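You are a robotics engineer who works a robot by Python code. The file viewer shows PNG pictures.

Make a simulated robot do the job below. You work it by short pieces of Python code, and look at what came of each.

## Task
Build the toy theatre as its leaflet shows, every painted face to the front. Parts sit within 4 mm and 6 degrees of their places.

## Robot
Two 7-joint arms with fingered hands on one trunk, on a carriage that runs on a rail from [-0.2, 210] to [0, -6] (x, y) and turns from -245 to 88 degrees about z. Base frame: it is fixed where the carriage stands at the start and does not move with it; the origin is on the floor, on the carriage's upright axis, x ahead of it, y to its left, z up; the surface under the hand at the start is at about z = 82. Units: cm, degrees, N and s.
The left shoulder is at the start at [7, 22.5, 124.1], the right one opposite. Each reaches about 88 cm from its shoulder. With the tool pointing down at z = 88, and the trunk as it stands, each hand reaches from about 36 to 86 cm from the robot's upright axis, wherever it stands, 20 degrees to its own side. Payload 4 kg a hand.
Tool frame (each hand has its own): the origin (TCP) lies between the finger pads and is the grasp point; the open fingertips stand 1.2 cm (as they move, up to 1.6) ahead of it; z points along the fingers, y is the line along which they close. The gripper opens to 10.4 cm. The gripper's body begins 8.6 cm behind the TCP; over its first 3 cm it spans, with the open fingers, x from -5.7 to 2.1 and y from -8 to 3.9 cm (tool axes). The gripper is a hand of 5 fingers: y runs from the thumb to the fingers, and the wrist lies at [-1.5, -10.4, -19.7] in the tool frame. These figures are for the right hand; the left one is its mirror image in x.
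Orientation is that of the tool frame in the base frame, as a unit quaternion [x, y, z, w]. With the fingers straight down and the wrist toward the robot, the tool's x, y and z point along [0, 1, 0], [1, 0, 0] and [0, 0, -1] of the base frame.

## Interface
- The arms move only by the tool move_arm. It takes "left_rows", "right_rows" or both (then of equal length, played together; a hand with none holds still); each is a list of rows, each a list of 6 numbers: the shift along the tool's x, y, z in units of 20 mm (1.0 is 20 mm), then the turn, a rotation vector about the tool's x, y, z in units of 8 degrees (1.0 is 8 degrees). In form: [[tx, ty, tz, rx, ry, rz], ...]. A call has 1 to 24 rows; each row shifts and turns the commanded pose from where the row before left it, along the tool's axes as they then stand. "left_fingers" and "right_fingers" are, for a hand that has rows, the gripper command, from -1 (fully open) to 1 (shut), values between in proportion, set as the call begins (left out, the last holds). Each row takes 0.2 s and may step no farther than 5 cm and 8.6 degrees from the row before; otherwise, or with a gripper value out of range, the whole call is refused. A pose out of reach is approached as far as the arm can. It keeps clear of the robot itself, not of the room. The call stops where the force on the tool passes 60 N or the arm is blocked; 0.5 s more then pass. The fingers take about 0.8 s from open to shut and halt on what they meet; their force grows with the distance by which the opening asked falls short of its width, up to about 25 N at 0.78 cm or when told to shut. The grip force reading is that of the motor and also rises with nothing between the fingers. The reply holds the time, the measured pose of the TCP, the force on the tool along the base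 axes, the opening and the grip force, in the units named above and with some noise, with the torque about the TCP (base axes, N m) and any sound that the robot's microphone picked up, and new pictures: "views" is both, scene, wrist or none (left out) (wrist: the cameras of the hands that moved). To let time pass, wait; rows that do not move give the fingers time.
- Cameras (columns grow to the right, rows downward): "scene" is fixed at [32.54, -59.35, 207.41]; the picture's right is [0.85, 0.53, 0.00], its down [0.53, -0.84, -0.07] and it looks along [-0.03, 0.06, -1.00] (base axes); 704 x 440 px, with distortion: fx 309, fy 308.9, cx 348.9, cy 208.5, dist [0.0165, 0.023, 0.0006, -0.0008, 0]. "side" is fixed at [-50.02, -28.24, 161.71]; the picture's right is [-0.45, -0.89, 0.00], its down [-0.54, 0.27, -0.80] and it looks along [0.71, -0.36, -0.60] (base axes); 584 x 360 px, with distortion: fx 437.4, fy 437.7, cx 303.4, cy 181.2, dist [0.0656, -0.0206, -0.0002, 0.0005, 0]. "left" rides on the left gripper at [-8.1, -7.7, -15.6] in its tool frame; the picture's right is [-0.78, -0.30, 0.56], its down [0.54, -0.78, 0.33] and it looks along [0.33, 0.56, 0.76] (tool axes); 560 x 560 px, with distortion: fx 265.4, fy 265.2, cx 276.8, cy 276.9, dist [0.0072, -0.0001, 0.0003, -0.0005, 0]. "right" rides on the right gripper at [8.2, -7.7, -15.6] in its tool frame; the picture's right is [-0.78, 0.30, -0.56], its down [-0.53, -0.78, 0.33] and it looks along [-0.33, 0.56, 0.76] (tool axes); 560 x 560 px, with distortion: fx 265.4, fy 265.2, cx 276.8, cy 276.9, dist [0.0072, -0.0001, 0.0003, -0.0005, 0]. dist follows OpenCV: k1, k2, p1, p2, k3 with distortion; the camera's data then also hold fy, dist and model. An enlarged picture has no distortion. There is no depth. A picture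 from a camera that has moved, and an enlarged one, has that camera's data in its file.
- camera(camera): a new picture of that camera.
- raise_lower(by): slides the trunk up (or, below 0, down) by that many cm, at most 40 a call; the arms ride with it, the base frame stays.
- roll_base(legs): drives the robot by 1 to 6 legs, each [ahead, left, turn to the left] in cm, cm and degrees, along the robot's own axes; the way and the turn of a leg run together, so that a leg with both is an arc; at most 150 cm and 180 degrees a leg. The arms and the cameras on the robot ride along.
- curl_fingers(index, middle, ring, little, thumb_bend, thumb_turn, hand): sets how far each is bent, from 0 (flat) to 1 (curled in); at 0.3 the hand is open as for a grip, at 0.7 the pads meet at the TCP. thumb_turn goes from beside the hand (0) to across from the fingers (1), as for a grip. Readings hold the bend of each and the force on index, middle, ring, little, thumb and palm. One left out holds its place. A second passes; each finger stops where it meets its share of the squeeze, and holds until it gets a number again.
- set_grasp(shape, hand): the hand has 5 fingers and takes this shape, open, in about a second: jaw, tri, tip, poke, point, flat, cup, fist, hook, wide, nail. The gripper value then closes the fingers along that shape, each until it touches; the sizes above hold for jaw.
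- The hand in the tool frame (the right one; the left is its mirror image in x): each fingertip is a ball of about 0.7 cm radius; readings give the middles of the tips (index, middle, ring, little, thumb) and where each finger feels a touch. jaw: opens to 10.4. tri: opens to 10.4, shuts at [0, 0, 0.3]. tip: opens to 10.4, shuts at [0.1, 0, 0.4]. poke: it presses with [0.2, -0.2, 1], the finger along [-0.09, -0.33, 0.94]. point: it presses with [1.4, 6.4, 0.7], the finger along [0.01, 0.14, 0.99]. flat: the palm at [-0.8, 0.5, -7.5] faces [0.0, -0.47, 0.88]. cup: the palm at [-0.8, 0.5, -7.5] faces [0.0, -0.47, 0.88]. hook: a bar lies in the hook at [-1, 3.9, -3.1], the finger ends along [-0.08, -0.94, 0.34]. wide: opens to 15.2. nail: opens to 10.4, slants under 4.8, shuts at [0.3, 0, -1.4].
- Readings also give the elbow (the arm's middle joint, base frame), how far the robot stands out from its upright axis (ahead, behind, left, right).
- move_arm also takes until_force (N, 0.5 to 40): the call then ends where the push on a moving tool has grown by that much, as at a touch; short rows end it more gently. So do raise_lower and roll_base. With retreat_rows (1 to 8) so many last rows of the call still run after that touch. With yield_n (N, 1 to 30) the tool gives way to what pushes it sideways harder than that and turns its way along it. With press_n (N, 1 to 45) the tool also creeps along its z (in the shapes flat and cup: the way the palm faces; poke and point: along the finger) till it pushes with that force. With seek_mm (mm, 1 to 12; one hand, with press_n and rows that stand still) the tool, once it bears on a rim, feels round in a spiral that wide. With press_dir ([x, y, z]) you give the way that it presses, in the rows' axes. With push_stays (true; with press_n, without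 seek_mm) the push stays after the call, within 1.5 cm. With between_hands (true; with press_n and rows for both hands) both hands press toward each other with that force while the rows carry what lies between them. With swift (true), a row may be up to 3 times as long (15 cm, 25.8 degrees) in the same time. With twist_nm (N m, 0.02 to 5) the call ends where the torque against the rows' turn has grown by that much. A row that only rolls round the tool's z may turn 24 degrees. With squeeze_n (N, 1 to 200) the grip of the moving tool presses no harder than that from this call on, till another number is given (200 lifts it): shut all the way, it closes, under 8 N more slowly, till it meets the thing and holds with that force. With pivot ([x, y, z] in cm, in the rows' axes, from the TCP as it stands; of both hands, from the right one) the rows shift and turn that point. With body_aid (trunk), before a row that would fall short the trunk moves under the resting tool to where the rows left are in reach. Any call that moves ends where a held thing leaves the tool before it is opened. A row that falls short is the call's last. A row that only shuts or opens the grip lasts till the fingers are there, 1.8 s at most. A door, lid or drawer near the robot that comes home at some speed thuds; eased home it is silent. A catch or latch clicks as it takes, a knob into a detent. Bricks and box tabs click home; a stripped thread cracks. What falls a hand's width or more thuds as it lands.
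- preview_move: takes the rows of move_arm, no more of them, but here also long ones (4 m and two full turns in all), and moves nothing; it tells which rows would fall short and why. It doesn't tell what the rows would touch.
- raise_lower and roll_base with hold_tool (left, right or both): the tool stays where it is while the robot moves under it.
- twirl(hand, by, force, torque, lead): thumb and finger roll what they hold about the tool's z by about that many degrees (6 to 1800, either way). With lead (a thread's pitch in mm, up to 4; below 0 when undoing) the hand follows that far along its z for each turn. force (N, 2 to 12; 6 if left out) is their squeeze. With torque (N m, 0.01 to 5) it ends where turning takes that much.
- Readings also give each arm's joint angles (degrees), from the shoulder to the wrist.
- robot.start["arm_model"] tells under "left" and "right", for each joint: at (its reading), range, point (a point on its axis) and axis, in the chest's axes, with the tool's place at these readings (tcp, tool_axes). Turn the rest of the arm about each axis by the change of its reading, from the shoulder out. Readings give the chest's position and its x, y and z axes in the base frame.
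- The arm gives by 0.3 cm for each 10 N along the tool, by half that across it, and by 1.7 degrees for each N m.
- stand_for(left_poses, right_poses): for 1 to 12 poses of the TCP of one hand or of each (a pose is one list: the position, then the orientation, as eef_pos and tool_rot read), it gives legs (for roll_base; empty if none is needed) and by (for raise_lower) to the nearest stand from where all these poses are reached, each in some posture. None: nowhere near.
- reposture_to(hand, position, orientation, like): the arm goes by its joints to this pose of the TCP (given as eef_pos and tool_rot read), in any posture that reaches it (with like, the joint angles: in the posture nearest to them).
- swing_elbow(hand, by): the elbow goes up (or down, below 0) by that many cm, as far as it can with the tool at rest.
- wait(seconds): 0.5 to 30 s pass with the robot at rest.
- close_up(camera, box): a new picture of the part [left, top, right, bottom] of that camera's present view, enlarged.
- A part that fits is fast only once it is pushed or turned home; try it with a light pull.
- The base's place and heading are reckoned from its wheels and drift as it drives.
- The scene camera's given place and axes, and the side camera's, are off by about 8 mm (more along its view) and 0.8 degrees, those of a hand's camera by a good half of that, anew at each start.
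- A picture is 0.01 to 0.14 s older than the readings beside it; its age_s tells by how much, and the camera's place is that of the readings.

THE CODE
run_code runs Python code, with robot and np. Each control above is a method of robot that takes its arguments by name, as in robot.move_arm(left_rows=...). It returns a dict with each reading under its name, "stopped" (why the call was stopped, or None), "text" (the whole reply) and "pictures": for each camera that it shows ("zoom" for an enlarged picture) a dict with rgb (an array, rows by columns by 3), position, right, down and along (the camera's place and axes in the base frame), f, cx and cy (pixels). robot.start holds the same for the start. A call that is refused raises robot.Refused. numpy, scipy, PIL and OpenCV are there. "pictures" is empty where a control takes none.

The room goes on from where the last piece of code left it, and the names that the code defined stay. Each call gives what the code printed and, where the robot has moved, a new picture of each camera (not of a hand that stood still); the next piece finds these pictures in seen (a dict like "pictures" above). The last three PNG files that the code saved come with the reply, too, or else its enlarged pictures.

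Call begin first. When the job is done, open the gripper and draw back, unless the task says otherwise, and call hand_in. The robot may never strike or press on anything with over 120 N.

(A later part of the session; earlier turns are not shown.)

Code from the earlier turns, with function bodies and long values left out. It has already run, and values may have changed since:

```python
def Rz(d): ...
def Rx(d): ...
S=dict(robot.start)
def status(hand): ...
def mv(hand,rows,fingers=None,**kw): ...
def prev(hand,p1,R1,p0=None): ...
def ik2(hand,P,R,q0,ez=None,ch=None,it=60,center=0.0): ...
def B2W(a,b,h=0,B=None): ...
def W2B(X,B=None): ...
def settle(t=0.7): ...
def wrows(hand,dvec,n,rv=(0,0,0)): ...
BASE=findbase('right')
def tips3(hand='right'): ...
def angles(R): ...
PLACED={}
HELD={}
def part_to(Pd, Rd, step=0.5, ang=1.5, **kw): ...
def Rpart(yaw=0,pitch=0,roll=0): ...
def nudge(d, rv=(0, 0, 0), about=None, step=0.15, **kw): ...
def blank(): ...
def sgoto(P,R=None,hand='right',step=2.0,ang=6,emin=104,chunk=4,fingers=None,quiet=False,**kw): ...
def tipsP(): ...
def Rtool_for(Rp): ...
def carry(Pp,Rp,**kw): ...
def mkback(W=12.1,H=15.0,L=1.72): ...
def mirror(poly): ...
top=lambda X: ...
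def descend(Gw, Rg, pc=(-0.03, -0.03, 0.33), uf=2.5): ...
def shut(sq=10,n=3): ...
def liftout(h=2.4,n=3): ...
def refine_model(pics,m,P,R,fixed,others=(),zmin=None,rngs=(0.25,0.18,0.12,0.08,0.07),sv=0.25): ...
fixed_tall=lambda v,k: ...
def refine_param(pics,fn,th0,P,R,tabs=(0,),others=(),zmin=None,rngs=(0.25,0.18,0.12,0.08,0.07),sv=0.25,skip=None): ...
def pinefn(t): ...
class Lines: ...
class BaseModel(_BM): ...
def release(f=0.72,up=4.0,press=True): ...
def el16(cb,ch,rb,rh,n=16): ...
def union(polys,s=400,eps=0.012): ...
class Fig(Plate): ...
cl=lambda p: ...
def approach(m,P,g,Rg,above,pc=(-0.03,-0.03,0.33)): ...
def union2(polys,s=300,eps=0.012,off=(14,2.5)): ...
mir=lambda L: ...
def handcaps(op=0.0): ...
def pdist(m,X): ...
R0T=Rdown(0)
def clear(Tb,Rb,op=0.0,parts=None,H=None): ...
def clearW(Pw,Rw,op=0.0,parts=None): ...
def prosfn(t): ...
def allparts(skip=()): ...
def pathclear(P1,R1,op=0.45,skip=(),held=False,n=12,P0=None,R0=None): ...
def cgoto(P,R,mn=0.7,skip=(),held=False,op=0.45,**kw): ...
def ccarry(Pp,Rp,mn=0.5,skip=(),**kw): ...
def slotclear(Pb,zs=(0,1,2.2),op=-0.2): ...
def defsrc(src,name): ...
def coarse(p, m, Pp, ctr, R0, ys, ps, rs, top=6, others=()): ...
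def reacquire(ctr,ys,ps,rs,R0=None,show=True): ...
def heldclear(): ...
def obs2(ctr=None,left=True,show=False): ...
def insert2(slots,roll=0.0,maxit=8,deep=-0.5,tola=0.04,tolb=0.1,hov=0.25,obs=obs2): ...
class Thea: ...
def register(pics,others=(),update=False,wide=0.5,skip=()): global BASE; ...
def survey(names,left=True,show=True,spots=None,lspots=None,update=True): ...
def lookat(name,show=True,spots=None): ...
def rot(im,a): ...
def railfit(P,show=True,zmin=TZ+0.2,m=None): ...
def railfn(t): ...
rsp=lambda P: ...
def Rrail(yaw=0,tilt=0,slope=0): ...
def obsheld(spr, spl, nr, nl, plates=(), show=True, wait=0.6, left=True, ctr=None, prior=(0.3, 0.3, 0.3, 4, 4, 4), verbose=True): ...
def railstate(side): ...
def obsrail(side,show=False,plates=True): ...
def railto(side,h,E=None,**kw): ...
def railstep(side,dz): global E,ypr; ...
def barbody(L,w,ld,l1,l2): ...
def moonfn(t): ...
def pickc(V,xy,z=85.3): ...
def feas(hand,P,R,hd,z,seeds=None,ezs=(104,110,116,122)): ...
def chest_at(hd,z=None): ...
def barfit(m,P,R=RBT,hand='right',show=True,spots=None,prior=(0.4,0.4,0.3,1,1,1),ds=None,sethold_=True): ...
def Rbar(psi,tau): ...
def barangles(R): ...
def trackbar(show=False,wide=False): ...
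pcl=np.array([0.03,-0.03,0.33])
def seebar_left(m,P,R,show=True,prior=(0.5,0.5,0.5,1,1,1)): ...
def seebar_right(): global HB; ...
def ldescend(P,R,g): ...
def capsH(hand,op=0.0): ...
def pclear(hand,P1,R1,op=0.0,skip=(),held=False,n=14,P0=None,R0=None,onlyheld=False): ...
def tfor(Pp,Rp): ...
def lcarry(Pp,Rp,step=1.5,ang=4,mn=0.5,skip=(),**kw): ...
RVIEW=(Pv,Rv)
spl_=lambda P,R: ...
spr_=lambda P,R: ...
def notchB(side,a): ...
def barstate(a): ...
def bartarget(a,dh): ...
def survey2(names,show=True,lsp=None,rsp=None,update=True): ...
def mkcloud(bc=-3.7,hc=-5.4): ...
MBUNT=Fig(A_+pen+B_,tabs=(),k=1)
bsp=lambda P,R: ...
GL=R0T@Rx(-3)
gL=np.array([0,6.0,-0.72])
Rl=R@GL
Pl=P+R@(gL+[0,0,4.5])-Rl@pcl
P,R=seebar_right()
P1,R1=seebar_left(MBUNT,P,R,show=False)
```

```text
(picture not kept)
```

```python
mv('left',wrows('left',R1@np.array([0.15,0,0.2]),2)); settle(0.6)
P,R=seebar_right(); P1,R1=seebar_left(MBUNT,P,R,show=False)
t=tipsP()
if abs(t[[0,1,4],2].mean()+0.72)<0.25 and abs((t[0,0]+t[4,0])/2-0.15)<0.35:
    mv('left',[[0]*6]*6,fingers=1.0,squeeze_n=10)
    for i in range(3):
        settle(0.5); print(tips3('left'),'|',tips3('right'))
    print(status('left')); print(status('right'))
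    P,R=seebar_right(); P1,R1=seebar_left(MBUNT,P,R)
else: blank()
```

```text
bar [ 19.25 -68.2  101.05] [-39.27  30.99   0.4 ] inl 579/589 grip turn [-0.3 -2.1  2.9] tips [[0.13, -5.92, 0.53], [0.17, -7.67, 0.48], [0.1, -6.73, -1.96]] [3.1 3.2 6.5]
left sees [ 19.31 -68.19 101.28] diff [-0.08  0.05  0.22] [ 0.16 -1.19  0.28] inl 511/528 tips [[1.82, 5.16, -0.67], [1.85, 6.87, -0.62], [-1.53, 6.02, -0.78]]
idx [-0.8   0.84  0.41] mid [0.77 0.8  0.41] th [-0.02 -0.73  0.28] f [ 4.6  5.6 10.2] gap 0.02 | idx [0.8  1.23 0.41] mid [-0.95  1.17  0.36] th [-0.07 -1.27  0.21] f [3.  3.5 6.6] gap 0.99
idx [-0.8   0.84  0.41] mid [0.77 0.8  0.41] th [-0.02 -0.73  0.28] f [ 4.6  5.6 10.3] gap 0.02 | idx [0.8  1.23 0.41] mid [-0.95  1.17  0.36] th [-0.07 -1.27  0.21] f [2.9 3.6 6.7] gap 0.99
idx [-0.8   0.84  0.41] mid [0.77 0.8  0.41] th [-0.02 -0.73  0.28] f [ 4.6  5.6 10.2] gap 0.02 | idx [0.8  1.23 0.41] mid [-0.95  1.17  0.36] th [-0.07 -1.38  0.25] f [2.9 3.5 6.5] gap 0.99
left p=[ 22.83 -63.46 100.79] F=[0.1 0.5 0.7] M=[-0.01 -0.03  0.05] gap=0.02 ff=10.4 q=[ 80.   7. -81.  62.  68. -91.  82.]
right p=[ 14.63 -73.07 100.61] F=[ 0.9  0.7 -0.2] M=[ 0.03 -0.03  0.  ] gap=0.99 ff=6.5 q=[ 21.  29. -30.  89. -16.   6.  52.]
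bar [ 19.25 -68.2  100.96] [-39.66  31.41  -0.5 ] inl 576/590 grip turn [ 0.4 -2.6  3.2] tips [[0.12, -5.93, 0.54], [0.17, -7.68, 0.47], [0.12, -6.79, -2.08]] [2.9 3.5 6.5]
left sees [ 19.31 -68.19 101.19] diff [-0.08  0.04  0.22] [ 0.18 -1.22  0.29] inl 484/500 tips [[1.0, 5.19, -0.53], [0.95, 6.76, -0.54], [-0.58, 5.95, -0.5]]
at 1502 s; pictures: scene, left, side, a.png
```

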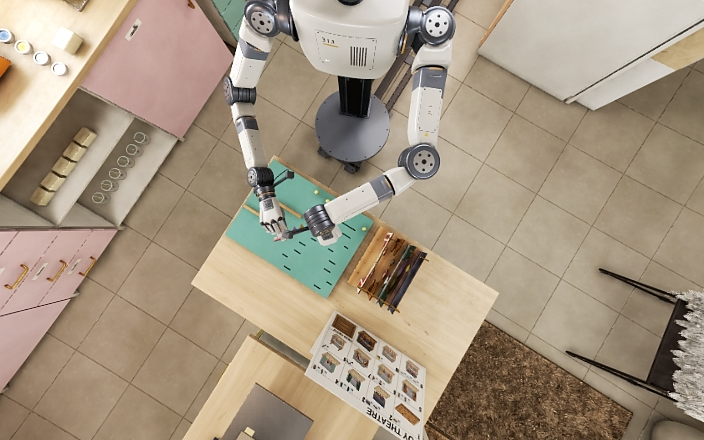

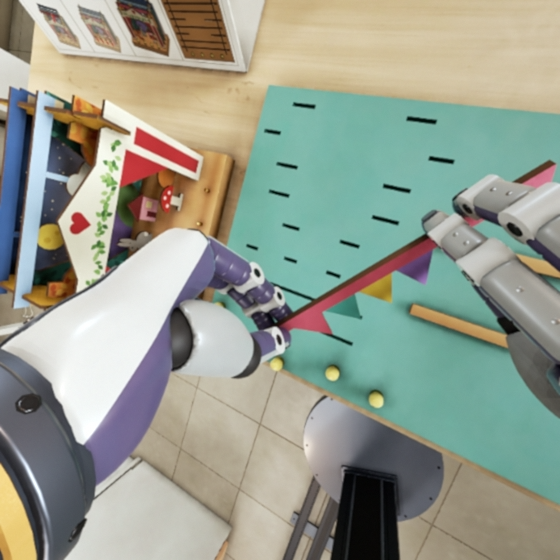

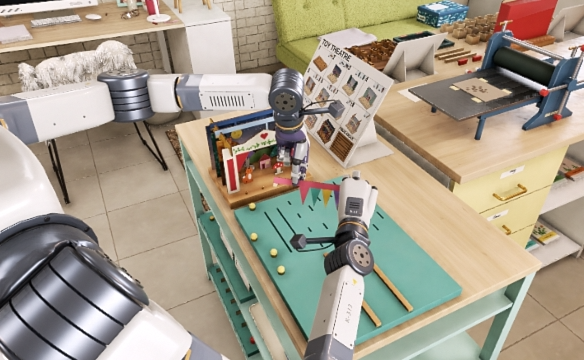

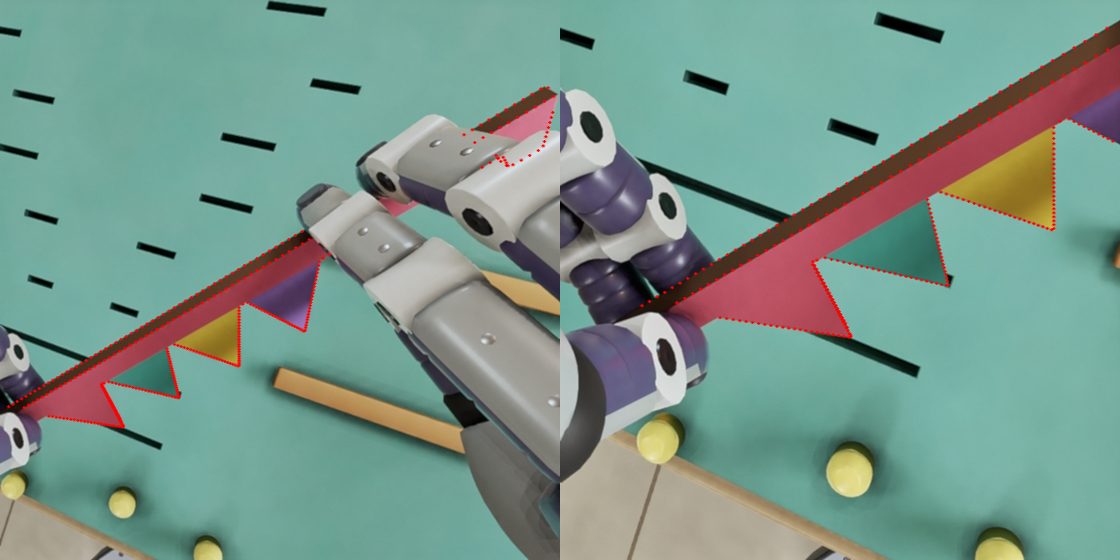

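```python
mv('left',[[0]*6]*4,fingers=0.7); mv('left',wrows('left',R1@np.array([0,0,-0.2]),2)); settle(0.6)
P,R=seebar_right(); P1,R1=seebar_left(MBUNT,P,R,show=False)
t=tipsP()
if abs(t[[0,1,4],2].mean()+0.8)<0.25 and abs((t[0,0]+t[4,0])/2-0.15)<0.35:
    mv('left',[[0]*6]*6,fingers=1.0,squeeze_n=10)
    for i in range(3):
        settle(0.5); print(tips3('left'),'|',tips3('right'))
    P,R=seebar_right(); P1,R1=seebar_left(MBUNT,P,R,show=False)
blank()
```

```text
bar [ 19.25 -68.19 101.02] [-39.34  31.12   0.1 ] inl 579/589 grip turn [-0.1 -2.3  3. ] tips [[0.13, -5.93, 0.53], [0.17, -7.68, 0.47], [0.12, -6.81, -2.08]] [2.9 3.3 6.4]
left sees [ 19.15 -68.16 101.2 ] diff [-0.17 -0.04  0.1 ] [ 0.24 -1.06  0.24] inl 504/523 tips [[1.71, 5.22, -0.73], [1.71, 6.79, -0.79], [-1.44, 5.98, -0.87]]
idx [-0.87  0.53  0.51] mid [0.79 0.53 0.23] th [ 0.   -0.91  0.23] f [ 8.   2.7 10.2] gap 0.01 | idx [0.96 1.16 0.39] mid [-0.95  1.17  0.36] th [-0.07 -1.38  0.25] f [2.7 3.7 6.5] gap 0.95
idx [-0.87  0.53  0.51] mid [0.79 0.53 0.23] th [ 0.   -0.91  0.23] f [ 8.   2.7 10.3] gap 0.01 | idx [0.96 1.16 0.39] mid [-0.95  1.17  0.36] th [-0.07 -1.38  0.25] f [2.7 3.8 6.6] gap 0.95
idx [-0.92  0.55  0.46] mid [0.9  0.61 0.29] th [ 0.   -0.91  0.23] f [ 8.5  2.2 10.2] gap 0.01 | idx [0.96 1.16 0.39] mid [-0.95  1.17  0.36] th [-0.07 -1.38  0.25] f [2.7 3.5 6.4] gap 0.99
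bar [ 19.18 -68.1  101.05] [-38.34  31.95   0.24] inl 569/586 grip turn [ 0.3 -3.1  2.1] tips [[0.11, -5.79, 0.47], [0.15, -7.7, 0.47], [0.15, -6.81, -2.08]] [2.7 3.5 6.4]
left sees [ 19.08 -68.06 101.23] diff [-0.18 -0.03  0.11] [ 0.14 -1.01  0.19] inl 477/499 tips [[0.95, 5.05, -0.74], [1.02, 6.87, -0.57], [-0.51, 5.98, -0.61]]
at 1509 s; pictures: scene, side, a.png
```

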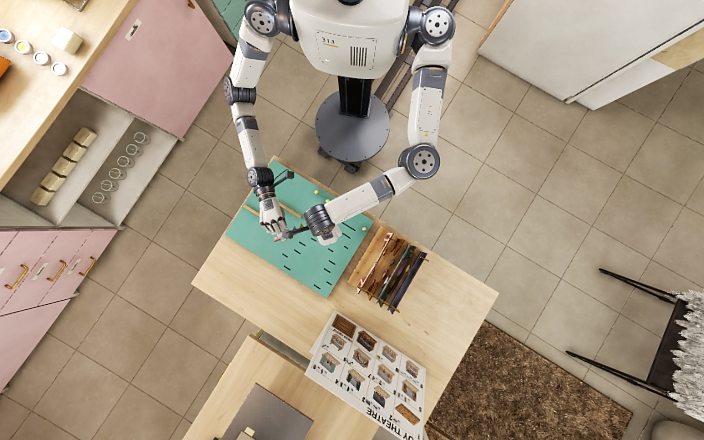

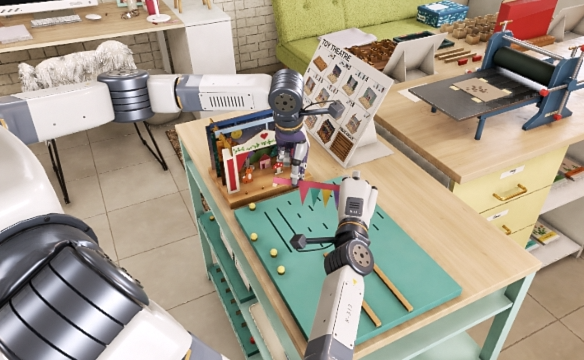

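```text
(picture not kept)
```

```python
bsp=lambda P,R:([(P+R@[0,5,-1.5],7.5),(P+R@[0,-4,-3],6.5)] if HELD['hand']=='right' else [(P+R@[0,-5,-2.5],8),(P+R@[0,3,-2.5],7)])
mv('right',[[0]*6]*5,fingers=0.5); settle(0.6); print(tips3('left'),'|',tips3('right'))
P,R=trackbar()
mv('right',[[0,0,-0.25,0,0,0]]*6,until_force=3); print(status('right'),S['right_elbow'])
mv('right',[[0,0,-0.5,0,0,0]]*5,until_force=3); print(status('right'),S['right_elbow'])
settle(0.6); P,R=trackbar(show=True)
```

```text
idx [-0.88  0.66  0.38] mid [0.89 0.68 0.4 ] th [ 0.02 -0.75  0.28] f [5.  4.2 9.1] gap 0.02 | idx [0.89 2.01 0.41] mid [-0.91  2.02  0.45] th [-0.04 -2.12  0.28] f [0. 0. 0.] gap 2.68
bar [ 19.09 -68.07 101.43] [-40.63  29.82  -1.26] inl 457/515 grip turn [ 0.4 -2.7  1.5] tips [[0.93, 5.13, -0.8], [0.9, 6.9, -0.81], [-0.51, 5.99, -0.76]] [5.  4.2 9.1]
right p=[ 12.43 -71.45 102.01] F=[ 0.   0.2 -1.1] M=[ 0.02 -0.01 -0.02] gap=2.68 ff=0.0 q=[ 18.  33. -29.  96. -14.   3.  54.] [-30.42, -38.0, 100.22]
right p=[  8.81 -68.84 104.53] F=[0.3 0.2 0.4] M=[0.   0.03 0.04] gap=2.68 ff=0.0 q=[ 12.  40. -25. 106. -12.   0.  55.] [-34.38, -36.51, 101.99]
bar [ 19.09 -68.14 101.07] [-37.91  30.48   2.77] inl 516/535 grip turn [-2.3 -3.4 -0.8] tips [[0.92, 5.04, -0.81], [0.92, 6.81, -0.73], [-0.48, 6.03, -0.76]] [4.5 4.8 9.1]
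at 1516 s; pictures: scene, right, side, a.png
```

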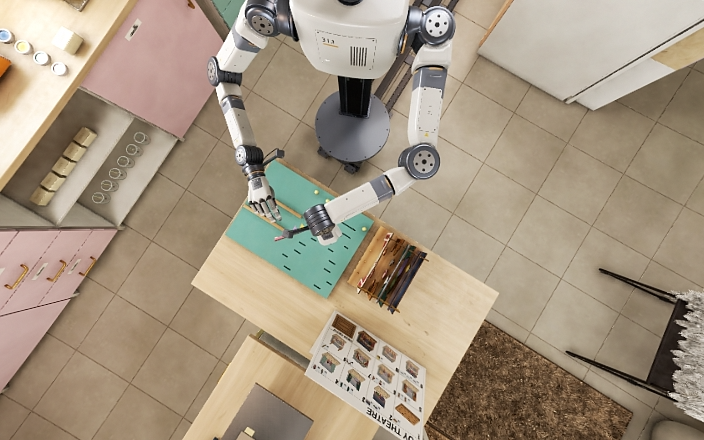

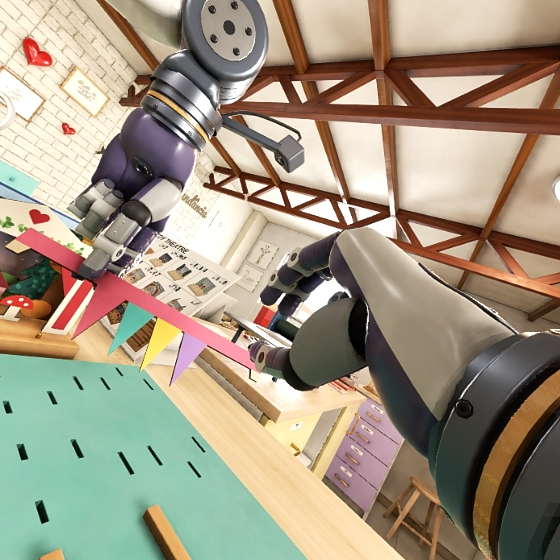

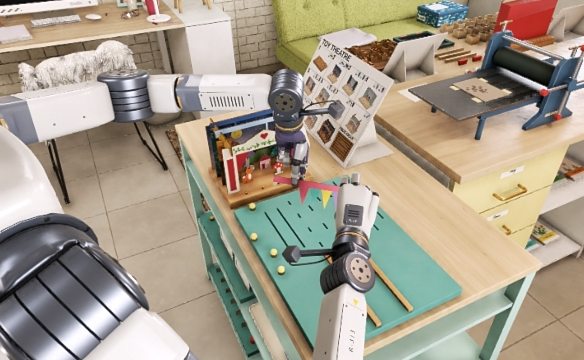

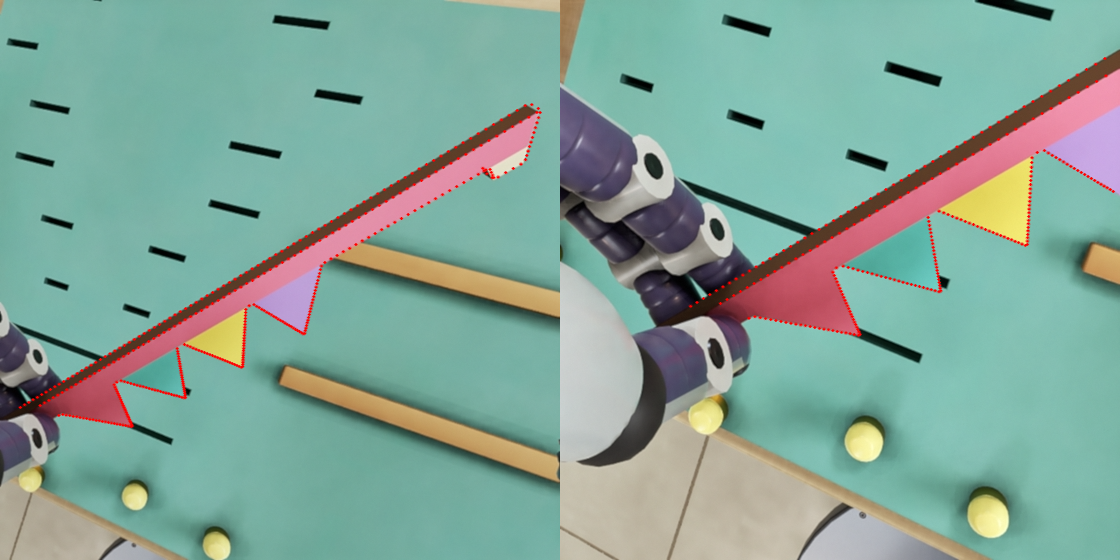

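```python
q=np.array(S['left_joint angles'],float)
for w in [([25,-66,104],Rbar(-20,16)),(B2W(-18,-1,21.5),Rpart()),(B2W(-11,-0.5,24.7),Rpart()),(B2W(-4.5,0,24.7),Rpart()),(B2W(-4.5,0,16.8),Rpart())]:
    Pt,Rt=tfor(*w); q,e,el=ik2('left',Pt,Rt,q,ez=127); print(np.round(Pt,1),np.round(q),round(e,2),np.round(el))
lcarry([25,-66,104],Rbar(-20,16)); P,R=trackbar()
lcarry(B2W(-18,-1,21.5),Rpart()); settle(0.5); P,R=trackbar(show=True)
```

```text
[ 27.2 -60.4 103.5] [ 89.  16. -93.  82.  67. -94. 114.] 0.0 [ 43. -32. 127.]
[ 34.8 -60.2 105.6] [  89.   14.  -94.   76.   57. -110.  126.] 0.0 [ 42. -32. 127.]
[ 41.8 -59.6 108.8] [  89.   21.  -88.   77.   52. -110.  117.] 0.0 [ 46. -29. 127.]
[ 48.2 -59.  108.8] [  89.   27.  -88.   75.   50. -106.  110.] 0.0 [ 48. -27. 127.]
[ 48.2 -59.  100.9] [  90.   26. -104.   74.   57.  -94.  119.] 0.0 [ 48. -28. 127.]
clear ((11.03, 'floor', 0), np.float64(0.0))
left p=[ 27.14 -60.27 103.47] F=[-1.2 -0.5  1.4] M=[ 0.01 -0.01 -0.01] gap=0.00 ff=10.2 q=[ 83.  16. -84.  82.  59. -99. 110.] elbow [42.72, -31.25, 123.53] err 0.13 0.5
bar [ 25.03 -66.   104.  ] [-20.39  16.31   0.11] inl 518/535 grip turn [-2.6 -3.5 -0.7] tips [[0.9, 5.03, -0.78], [0.9, 6.81, -0.71], [-0.5, 6.03, -0.74]] [4.5 4.8 9.1]
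clear ((8.98, 'railL', 4), np.float64(1.0))
left p=[ 34.81 -60.38 105.76] F=[ 0.2 -0.5 -0.1] M=[ 0.03  0.   -0.01] gap=0.07 ff=9.6 q=[  90.   13.  -97.   76.   59. -108.  128.] elbow [42.14, -32.17, 128.2] err 0.21 0.2
bar [ 34.57 -66.36 106.23] [ 0.75 -0.11 -0.61] inl 544/559 grip turn [-2.2 -3.6 -0.3] tips [[0.88, 5.13, -0.72], [0.89, 6.76, -0.78], [-0.47, 6.04, -0.74]] [4.5 4.6 9.3]
at 1520 s; pictures: scene, left, side, a.png
```

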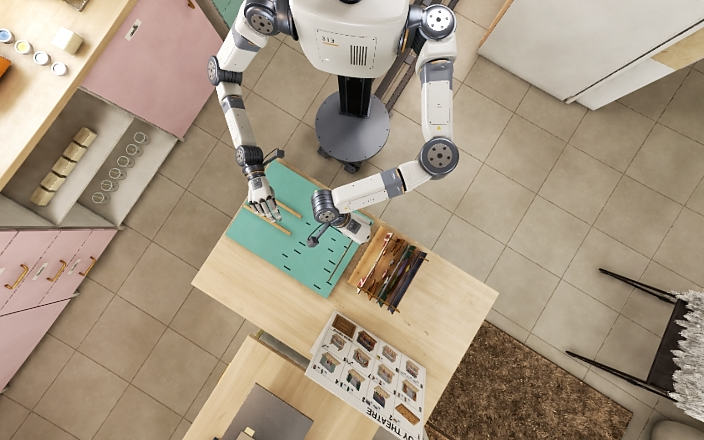

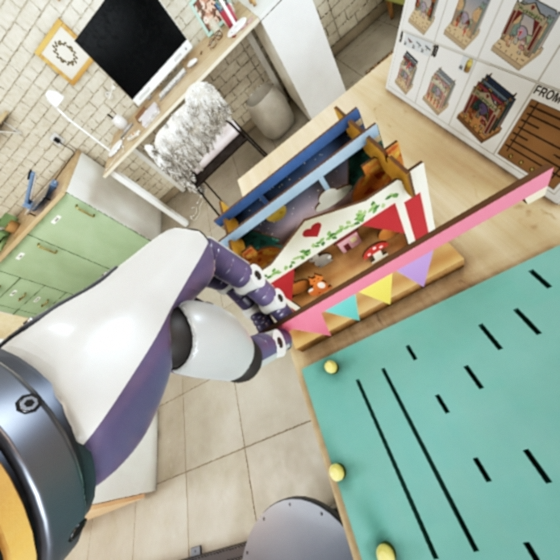

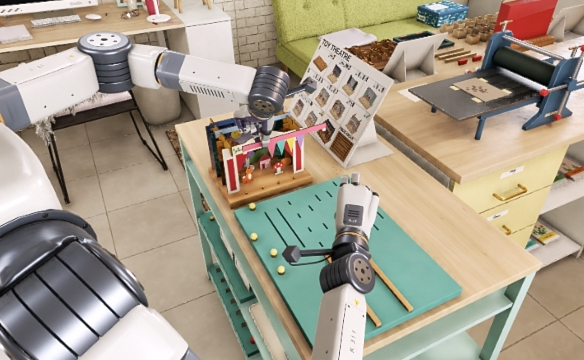

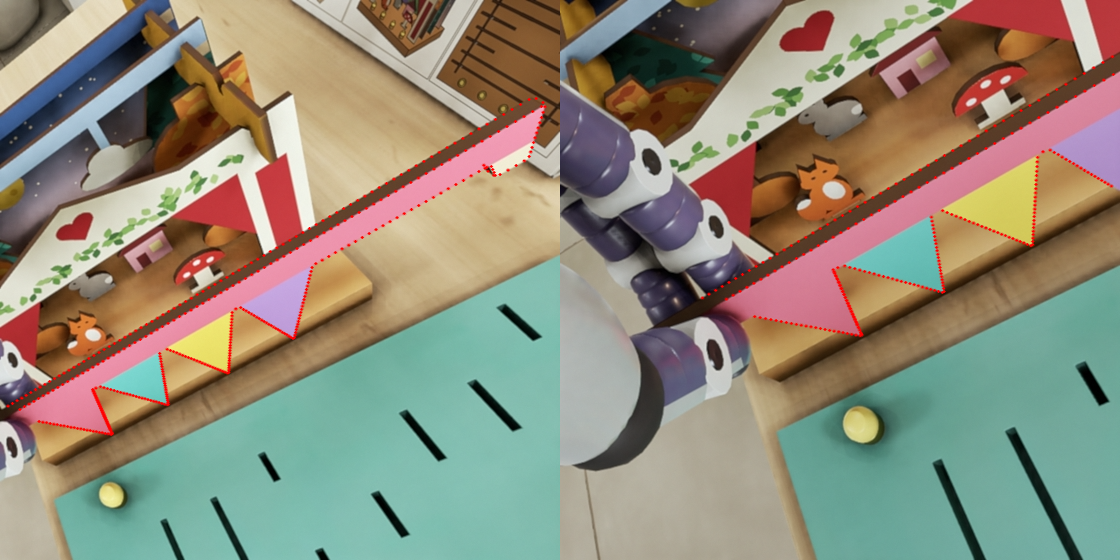

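```python
lcarry(B2W(-11,-0.5,24.9),Rpart()); P,R=trackbar()
lcarry(B2W(-4.5,0,24.7),Rpart()); settle(0.5); P,R=trackbar(); print(W2B(P),angles(R))
print(prev('right',*RVIEW)[:40])
sgoto(*RVIEW,emin=96)
spr_=lambda P,R:[(P+R@[0,-5,-2],9),(P+R@[0,4,-3],8),(B2W(0,-2,8),18)]
spl_=lambda P,R:[(B2W(-2,0,14),14),(P+R@[0,7,-3],7),(P+R@[0,-7,-3],7)]
P,R=obsheld(spr_,spl_,2,3,show=False); barstate(-4.5)
part_to(*bartarget(-4.5,4.5),until_force=2)
P,R=obsheld(spr_,spl_,2,3,show=True); barstate(-4.5)
Pt,Rt=tfor(*bartarget(-4.5,0)); print(clear(W2B(Pt),Rz(-BASE[3])@Rt,H=capsH('left',0.5))[:4])
```

```text
clear ((4.21, 'pros', 99), np.float64(1.0))
left p=[ 41.73 -59.52 108.87] F=[-0.6  0.3  0.7] M=[ 0.01  0.   -0.04] gap=0.00 ff=10.2 q=[  96.   21. -100.   77.   62. -104.  121.] elbow [45.6, -29.53, 131.13] err 0.17 0.5
bar [ 41.68 -65.62 109.45] [ 1.12 -0.22  0.05] inl 549/569 grip turn [-2.2 -3.6 -0.2] tips [[0.87, 5.12, -0.69], [0.88, 6.75, -0.75], [-0.48, 6.03, -0.71]] [4.5 4.6 9.2]
clear ((1.42, 'pros', 99), np.float64(0.62))
left p=[ 48.36 -59.09 108.93] F=[-0.1  0.3 -0.4] M=[ 0.01  0.02 -0.01] gap=0.00 ff=10.4 q=[  96.   27. -100.   75.   59. -100.  115.] elbow [48.38, -26.77, 130.89] err 0.18 0.5
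bar [ 48.39 -65.07 109.4 ] [ 1.19  0.13 -0.28] inl 516/527 grip turn [-2.4 -3.8 -0.3] tips [[0.88, 5.14, -0.69], [0.89, 6.77, -0.76], [-0.47, 6.04, -0.72]] [4.4 4.5 9.2]
[-4.22 -0.07 24.87] [ 0.14  0.13 -0.28]
every row is in reach
right fingertips a
right p=[ 21.65 -63.85 107.47] F=[-1.4  0.3  0.6] M=[-0.02  0.01  0.02] gap=2.68 ff=0.1 q=[ 51.  43. -66. 100.  22.  -5.  58.] elbow [-30.05, -48.8, 112.28] err 0.19 0.2
base r 3255/4695 l 2115/2578 held 1277/1548 [-4.44 -0.1  24.79] F [-0.8  0.1 -0.1]
  need L [-0.02  0.03 -8.11] R [-0.21  0.05 -7.83] ang [ 0.67 -1.93  0.83] F [-0.8  0.1 -0.1] M [ 0.   -0.01 -0.03]
base r 3366/4422 l 2112/2552 held 1292/1459 [-4.64 -0.07 21.37] F [ 0.7 -0.1 -0.8]
  need L [-0.04  0.01 -4.6 ] R [ 0.32  0.03 -4.5 ] ang [-0.87  0.11  0.3 ] F [ 0.7 -0.1 -0.8] M [0.   0.02 0.03]
[(0.51, 'pros', 12), (0.63, 'cloud', 4), (0.75, 'treeL', 3), (2.13, 'railL', 4)]
at 1530 s; pictures: scene, right, left, side, a.png
```

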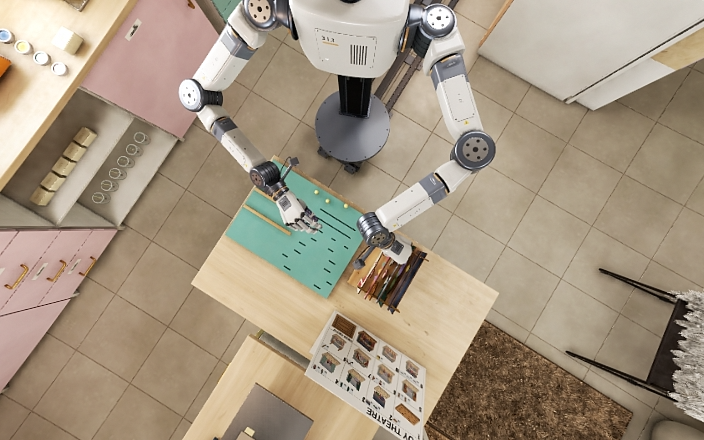

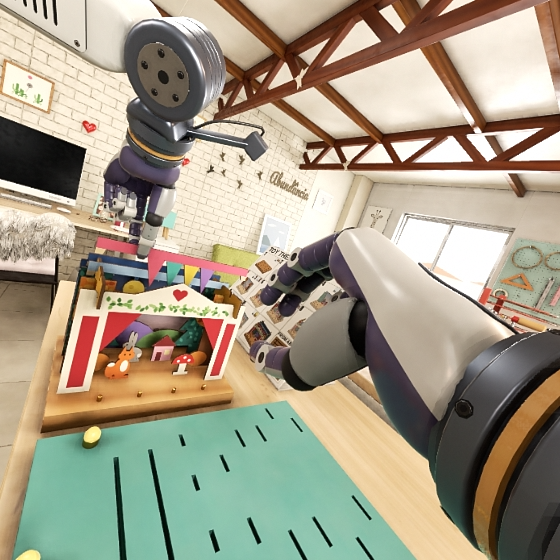

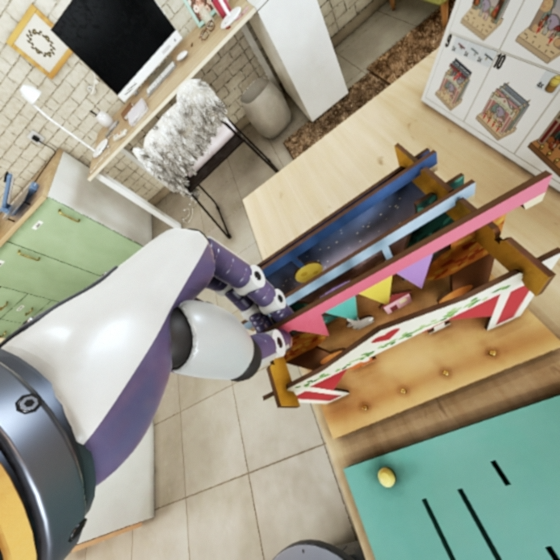

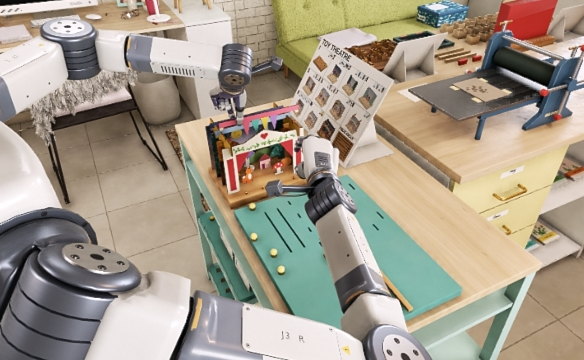

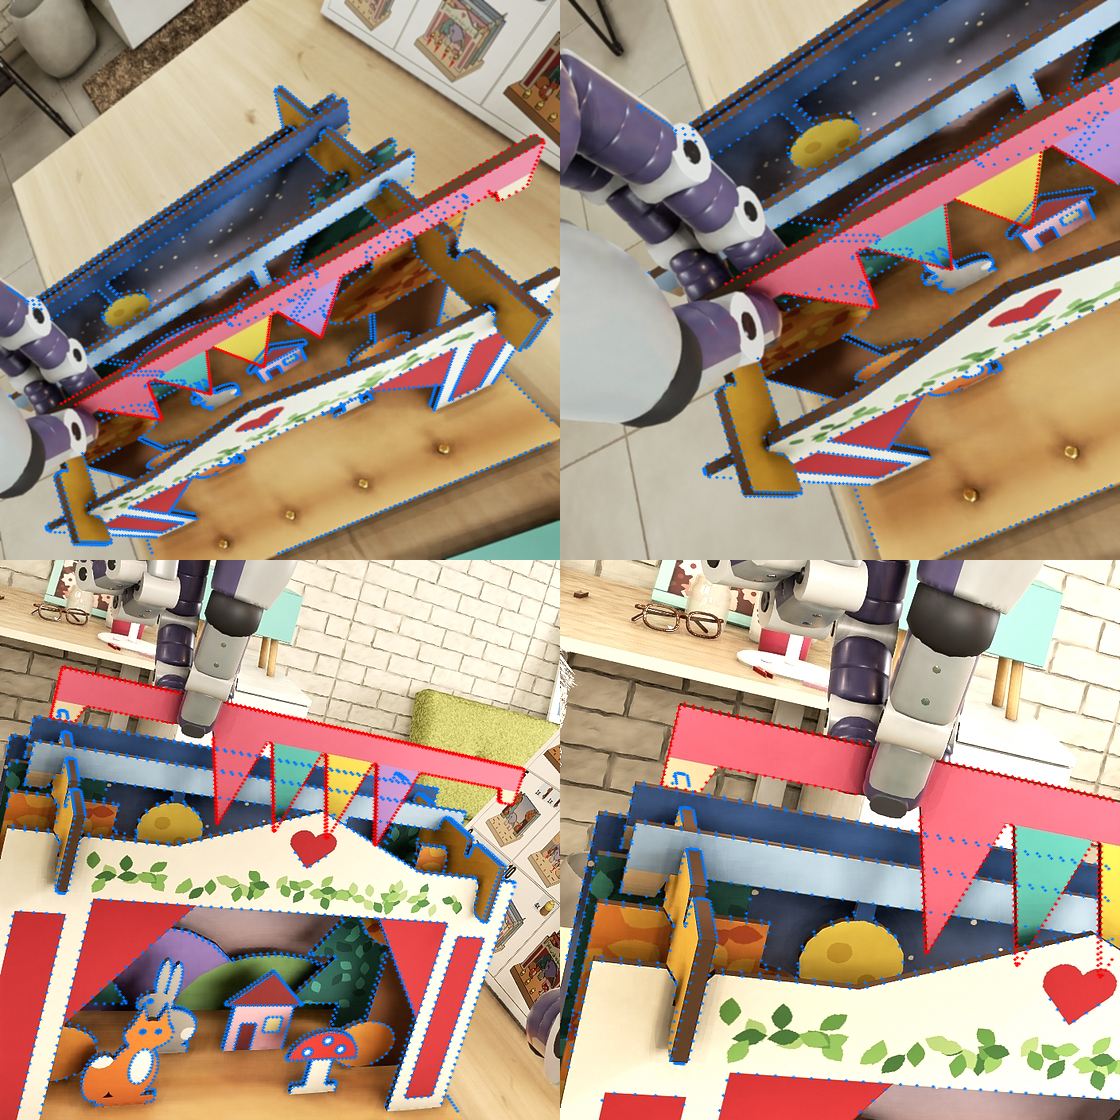

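```python
part_to(*bartarget(-4.5,2.3),until_force=2)
P,R=obsheld(spr_,spl_,2,3,show=False); o=barstate(-4.5)
if np.abs(o[:,:2]).max()<0.6:
    part_to(*bartarget(-4.5,1.35),step=0.3,until_force=2)
    P,R=obsheld(spr_,spl_,2,3,show=True); o=barstate(-4.5); print(tips3('left'))
else: blank()
```

```text
base r 3200/4228 l 1943/2373 held 1113/1227 [-4.54 -0.02 19.14] F [-0.1  0.  -0.3]
  need L [ 0.02 -0.04 -2.38] R [ 0.05 -0.02 -2.27] ang [0.09 0.03 0.34] F [-0.1  0.  -0.3] M [0.04 0.02 0.03]
base r 3156/4234 l 2128/2584 held 999/1142 [-4.59 -0.08 18.24] F [0.  0.9 0. ]
  need L [-0.07  0.05 -1.24] R [ 0.24  0.06 -1.59] ang [-0.7  -0.25 -0.98] F [0.  0.9 0. ] M [0.01 0.03 0.01]
idx [-0.88  0.6   0.38] mid [0.92 0.73 0.49] th [ 0.02 -0.75  0.28] f [5.  4.2 9. ] gap 0.00
at 1534 s; pictures: scene, left, side, a.png
```

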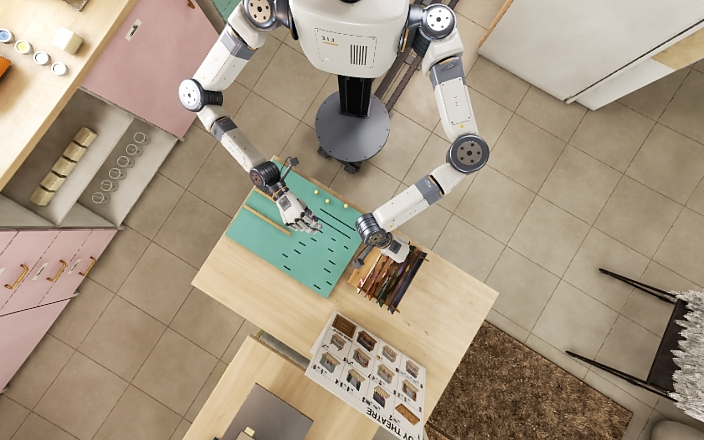

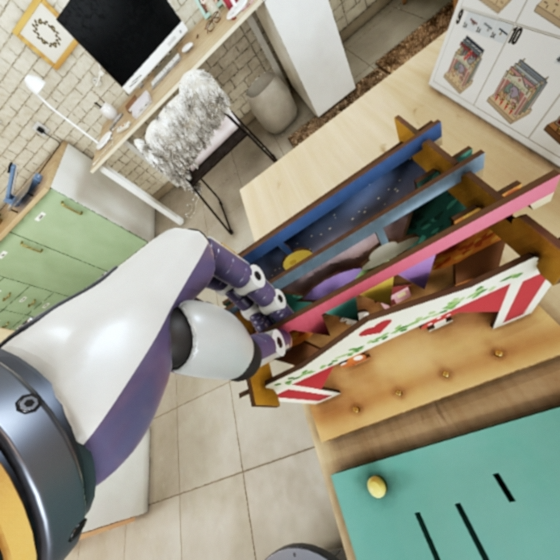

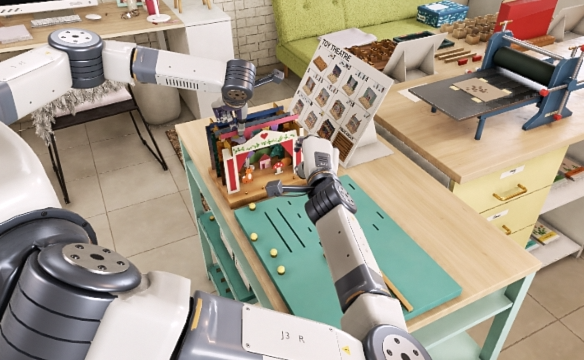

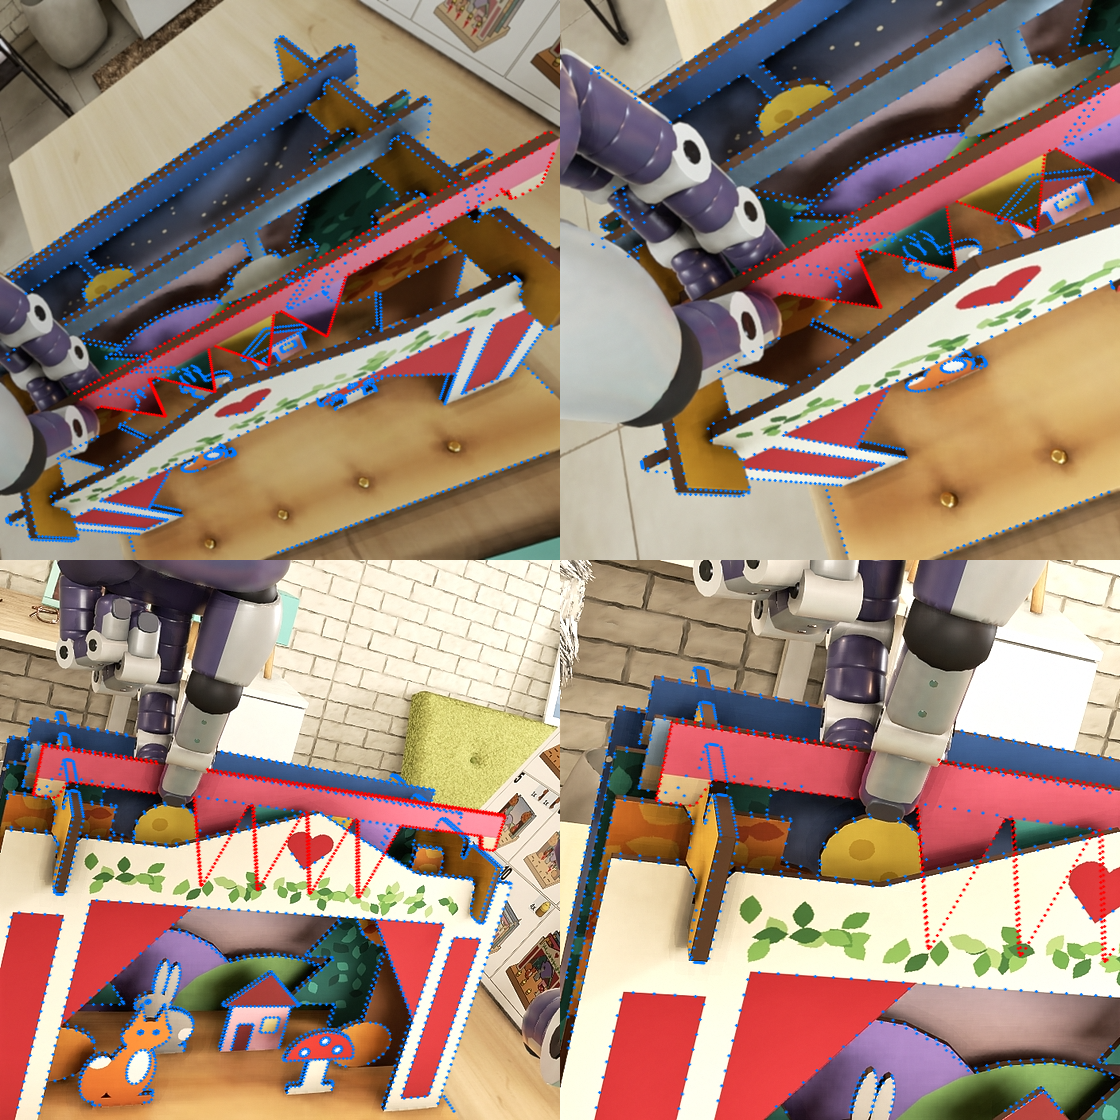

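```python
for k in range(3):
    part_to(*bartarget(-4.5,1.25),step=0.3,until_force=2)
    P,R=obsheld(spr_,spl_,2,3,show=False); o=barstate(-4.5)
    if np.abs(o[:,:2]).max()<0.17 and abs(o[0,2]-o[1,2])<0.25: break
else: raise RuntimeError('not aligned')
c=o.mean(0); r=nudge([c[0],c[1],o[:,2].max()+0.03],step=0.12,until_force=2.5)
P,R=obsheld(spr_,spl_,2,3,show=True); o=barstate(-4.5); print(tips3('left'))
```

```text
base r 3135/4167 l 2168/2642 held 1022/1117 [-4.54 -0.05 18.12] F [ 0.1  0.  -0.1]
  need L [ 0.   -0.01 -1.32] R [ 0.07  0.01 -1.27] ang [-0.03 -0.05  0.16] F [ 0.1  0.  -0.1] M [0.04 0.03 0.02]
base r 3027/4048 l 2450/2996 held 887/947 [-4.5  -0.13 16.9 ] F [-0.2  0.6 -0.3]
  need L [-0.04  0.07 -0.11] R [ 0.03  0.09 -0.04] ang [-0.02 -0.14  0.2 ] F [-0.2  0.6 -0.3] M [ 0.02  0.01 -0.02]
idx [-0.88  0.6   0.38] mid [0.92 0.73 0.49] th [ 0.02 -0.75  0.28] f [4.9 4.1 8.9] gap 0.00
at 1538 s; pictures: scene, left, side, a.png
```

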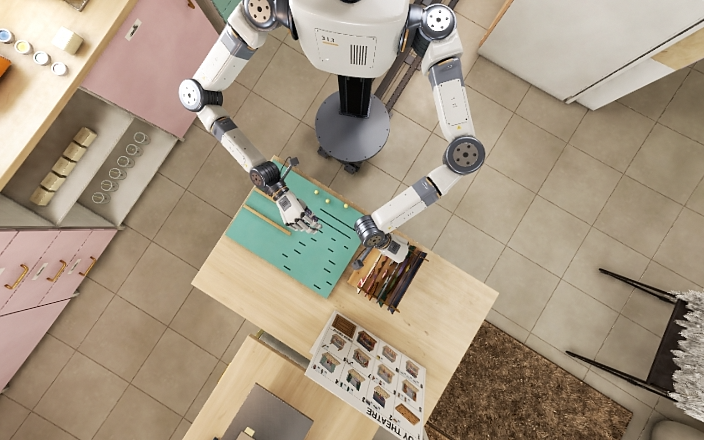

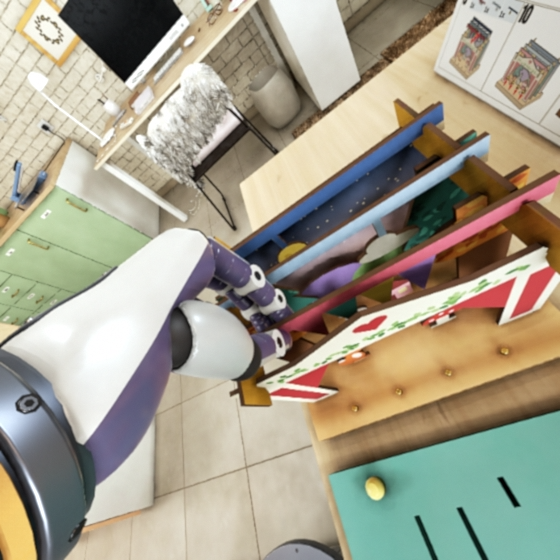

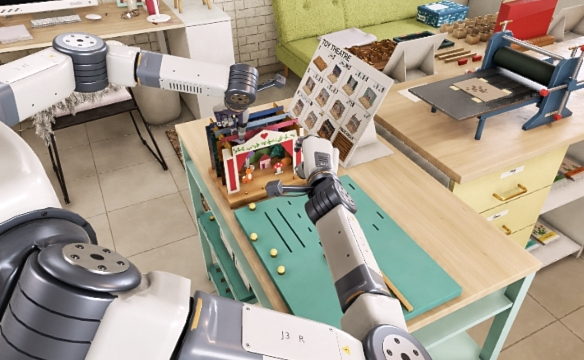

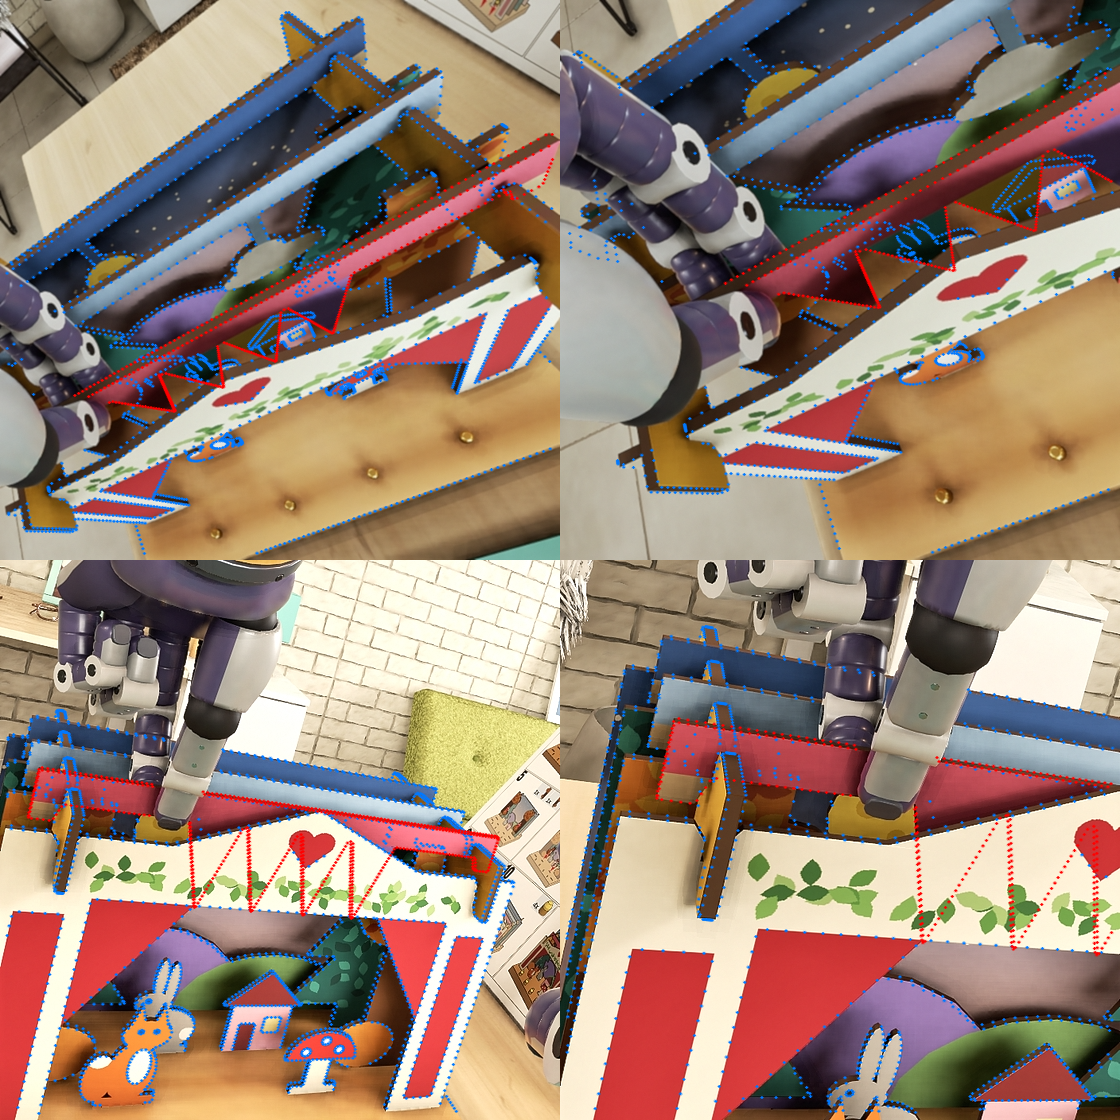

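```python
nudge([0,0.07,-0.09],until_force=2)
mv('left',[[0]*6]*5,fingers=0.76); settle(0.6); print(tips3('left'),status('left'))
r=mv('left',wrows('left',[0,0,2.4],8),until_force=2.0); print(status('left'))
r=mv('left',wrows('left',[0,0,4],5),until_force=2.5); print(status('left'))
PLACED['bunt']=(MBUNT,W2B(HELD['P']),Rz(-BASE[3])@HELD['Rw'])
settle(1.0); survey2(('bunt','cloud','moon'),lsp=[(B2W(-1,-1,12),15),(B2W(-2,-7,15),8),(B2W(-4,6,14),8)])
```

```text
idx [-0.87  1.27  0.41] mid [0.89 1.4  0.44] th [-0.01 -1.39  0.28] f [0.  0.  0.1] gap 1.25 left p=[ 48.23 -59.09 100.84] F=[ 0.4  0.1 -0.3] M=[0.01 0.01 0.03] gap=1.25 ff=0.0 q=[  88.   25. -101.   72.   56.  -94.  119.]
left p=[ 48.35 -59.01 103.22] F=[0.  0.7 0.2] M=[0.02 0.02 0.  ] gap=1.25 ff=0.2 q=[  91.   26. -102.   73.   58.  -96.  118.]
left p=[ 48.18 -59.08 107.21] F=[ 0.1  0.6 -0.9] M=[-0.01  0.03  0.  ] gap=1.25 ff=0.0 q=[  94.   26. -100.   73.   60.  -99.  116.]
base [ 52.66 -64.96  84.48   0.91] l 2161/2838 r 1901/2313
  bunt [-4.53 -0.16 16.85] [ 0.17 -0.52  0.42] 1009/1370
  cloud [ 0.04  0.02 16.8 ] [0.02 0.27 0.15] 993/1246
  moon [ 4.58  0.03 16.78] [0.08 0.22 0.08] 884/1045
at 1546 s; pictures: scene, left, side, a.png
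```

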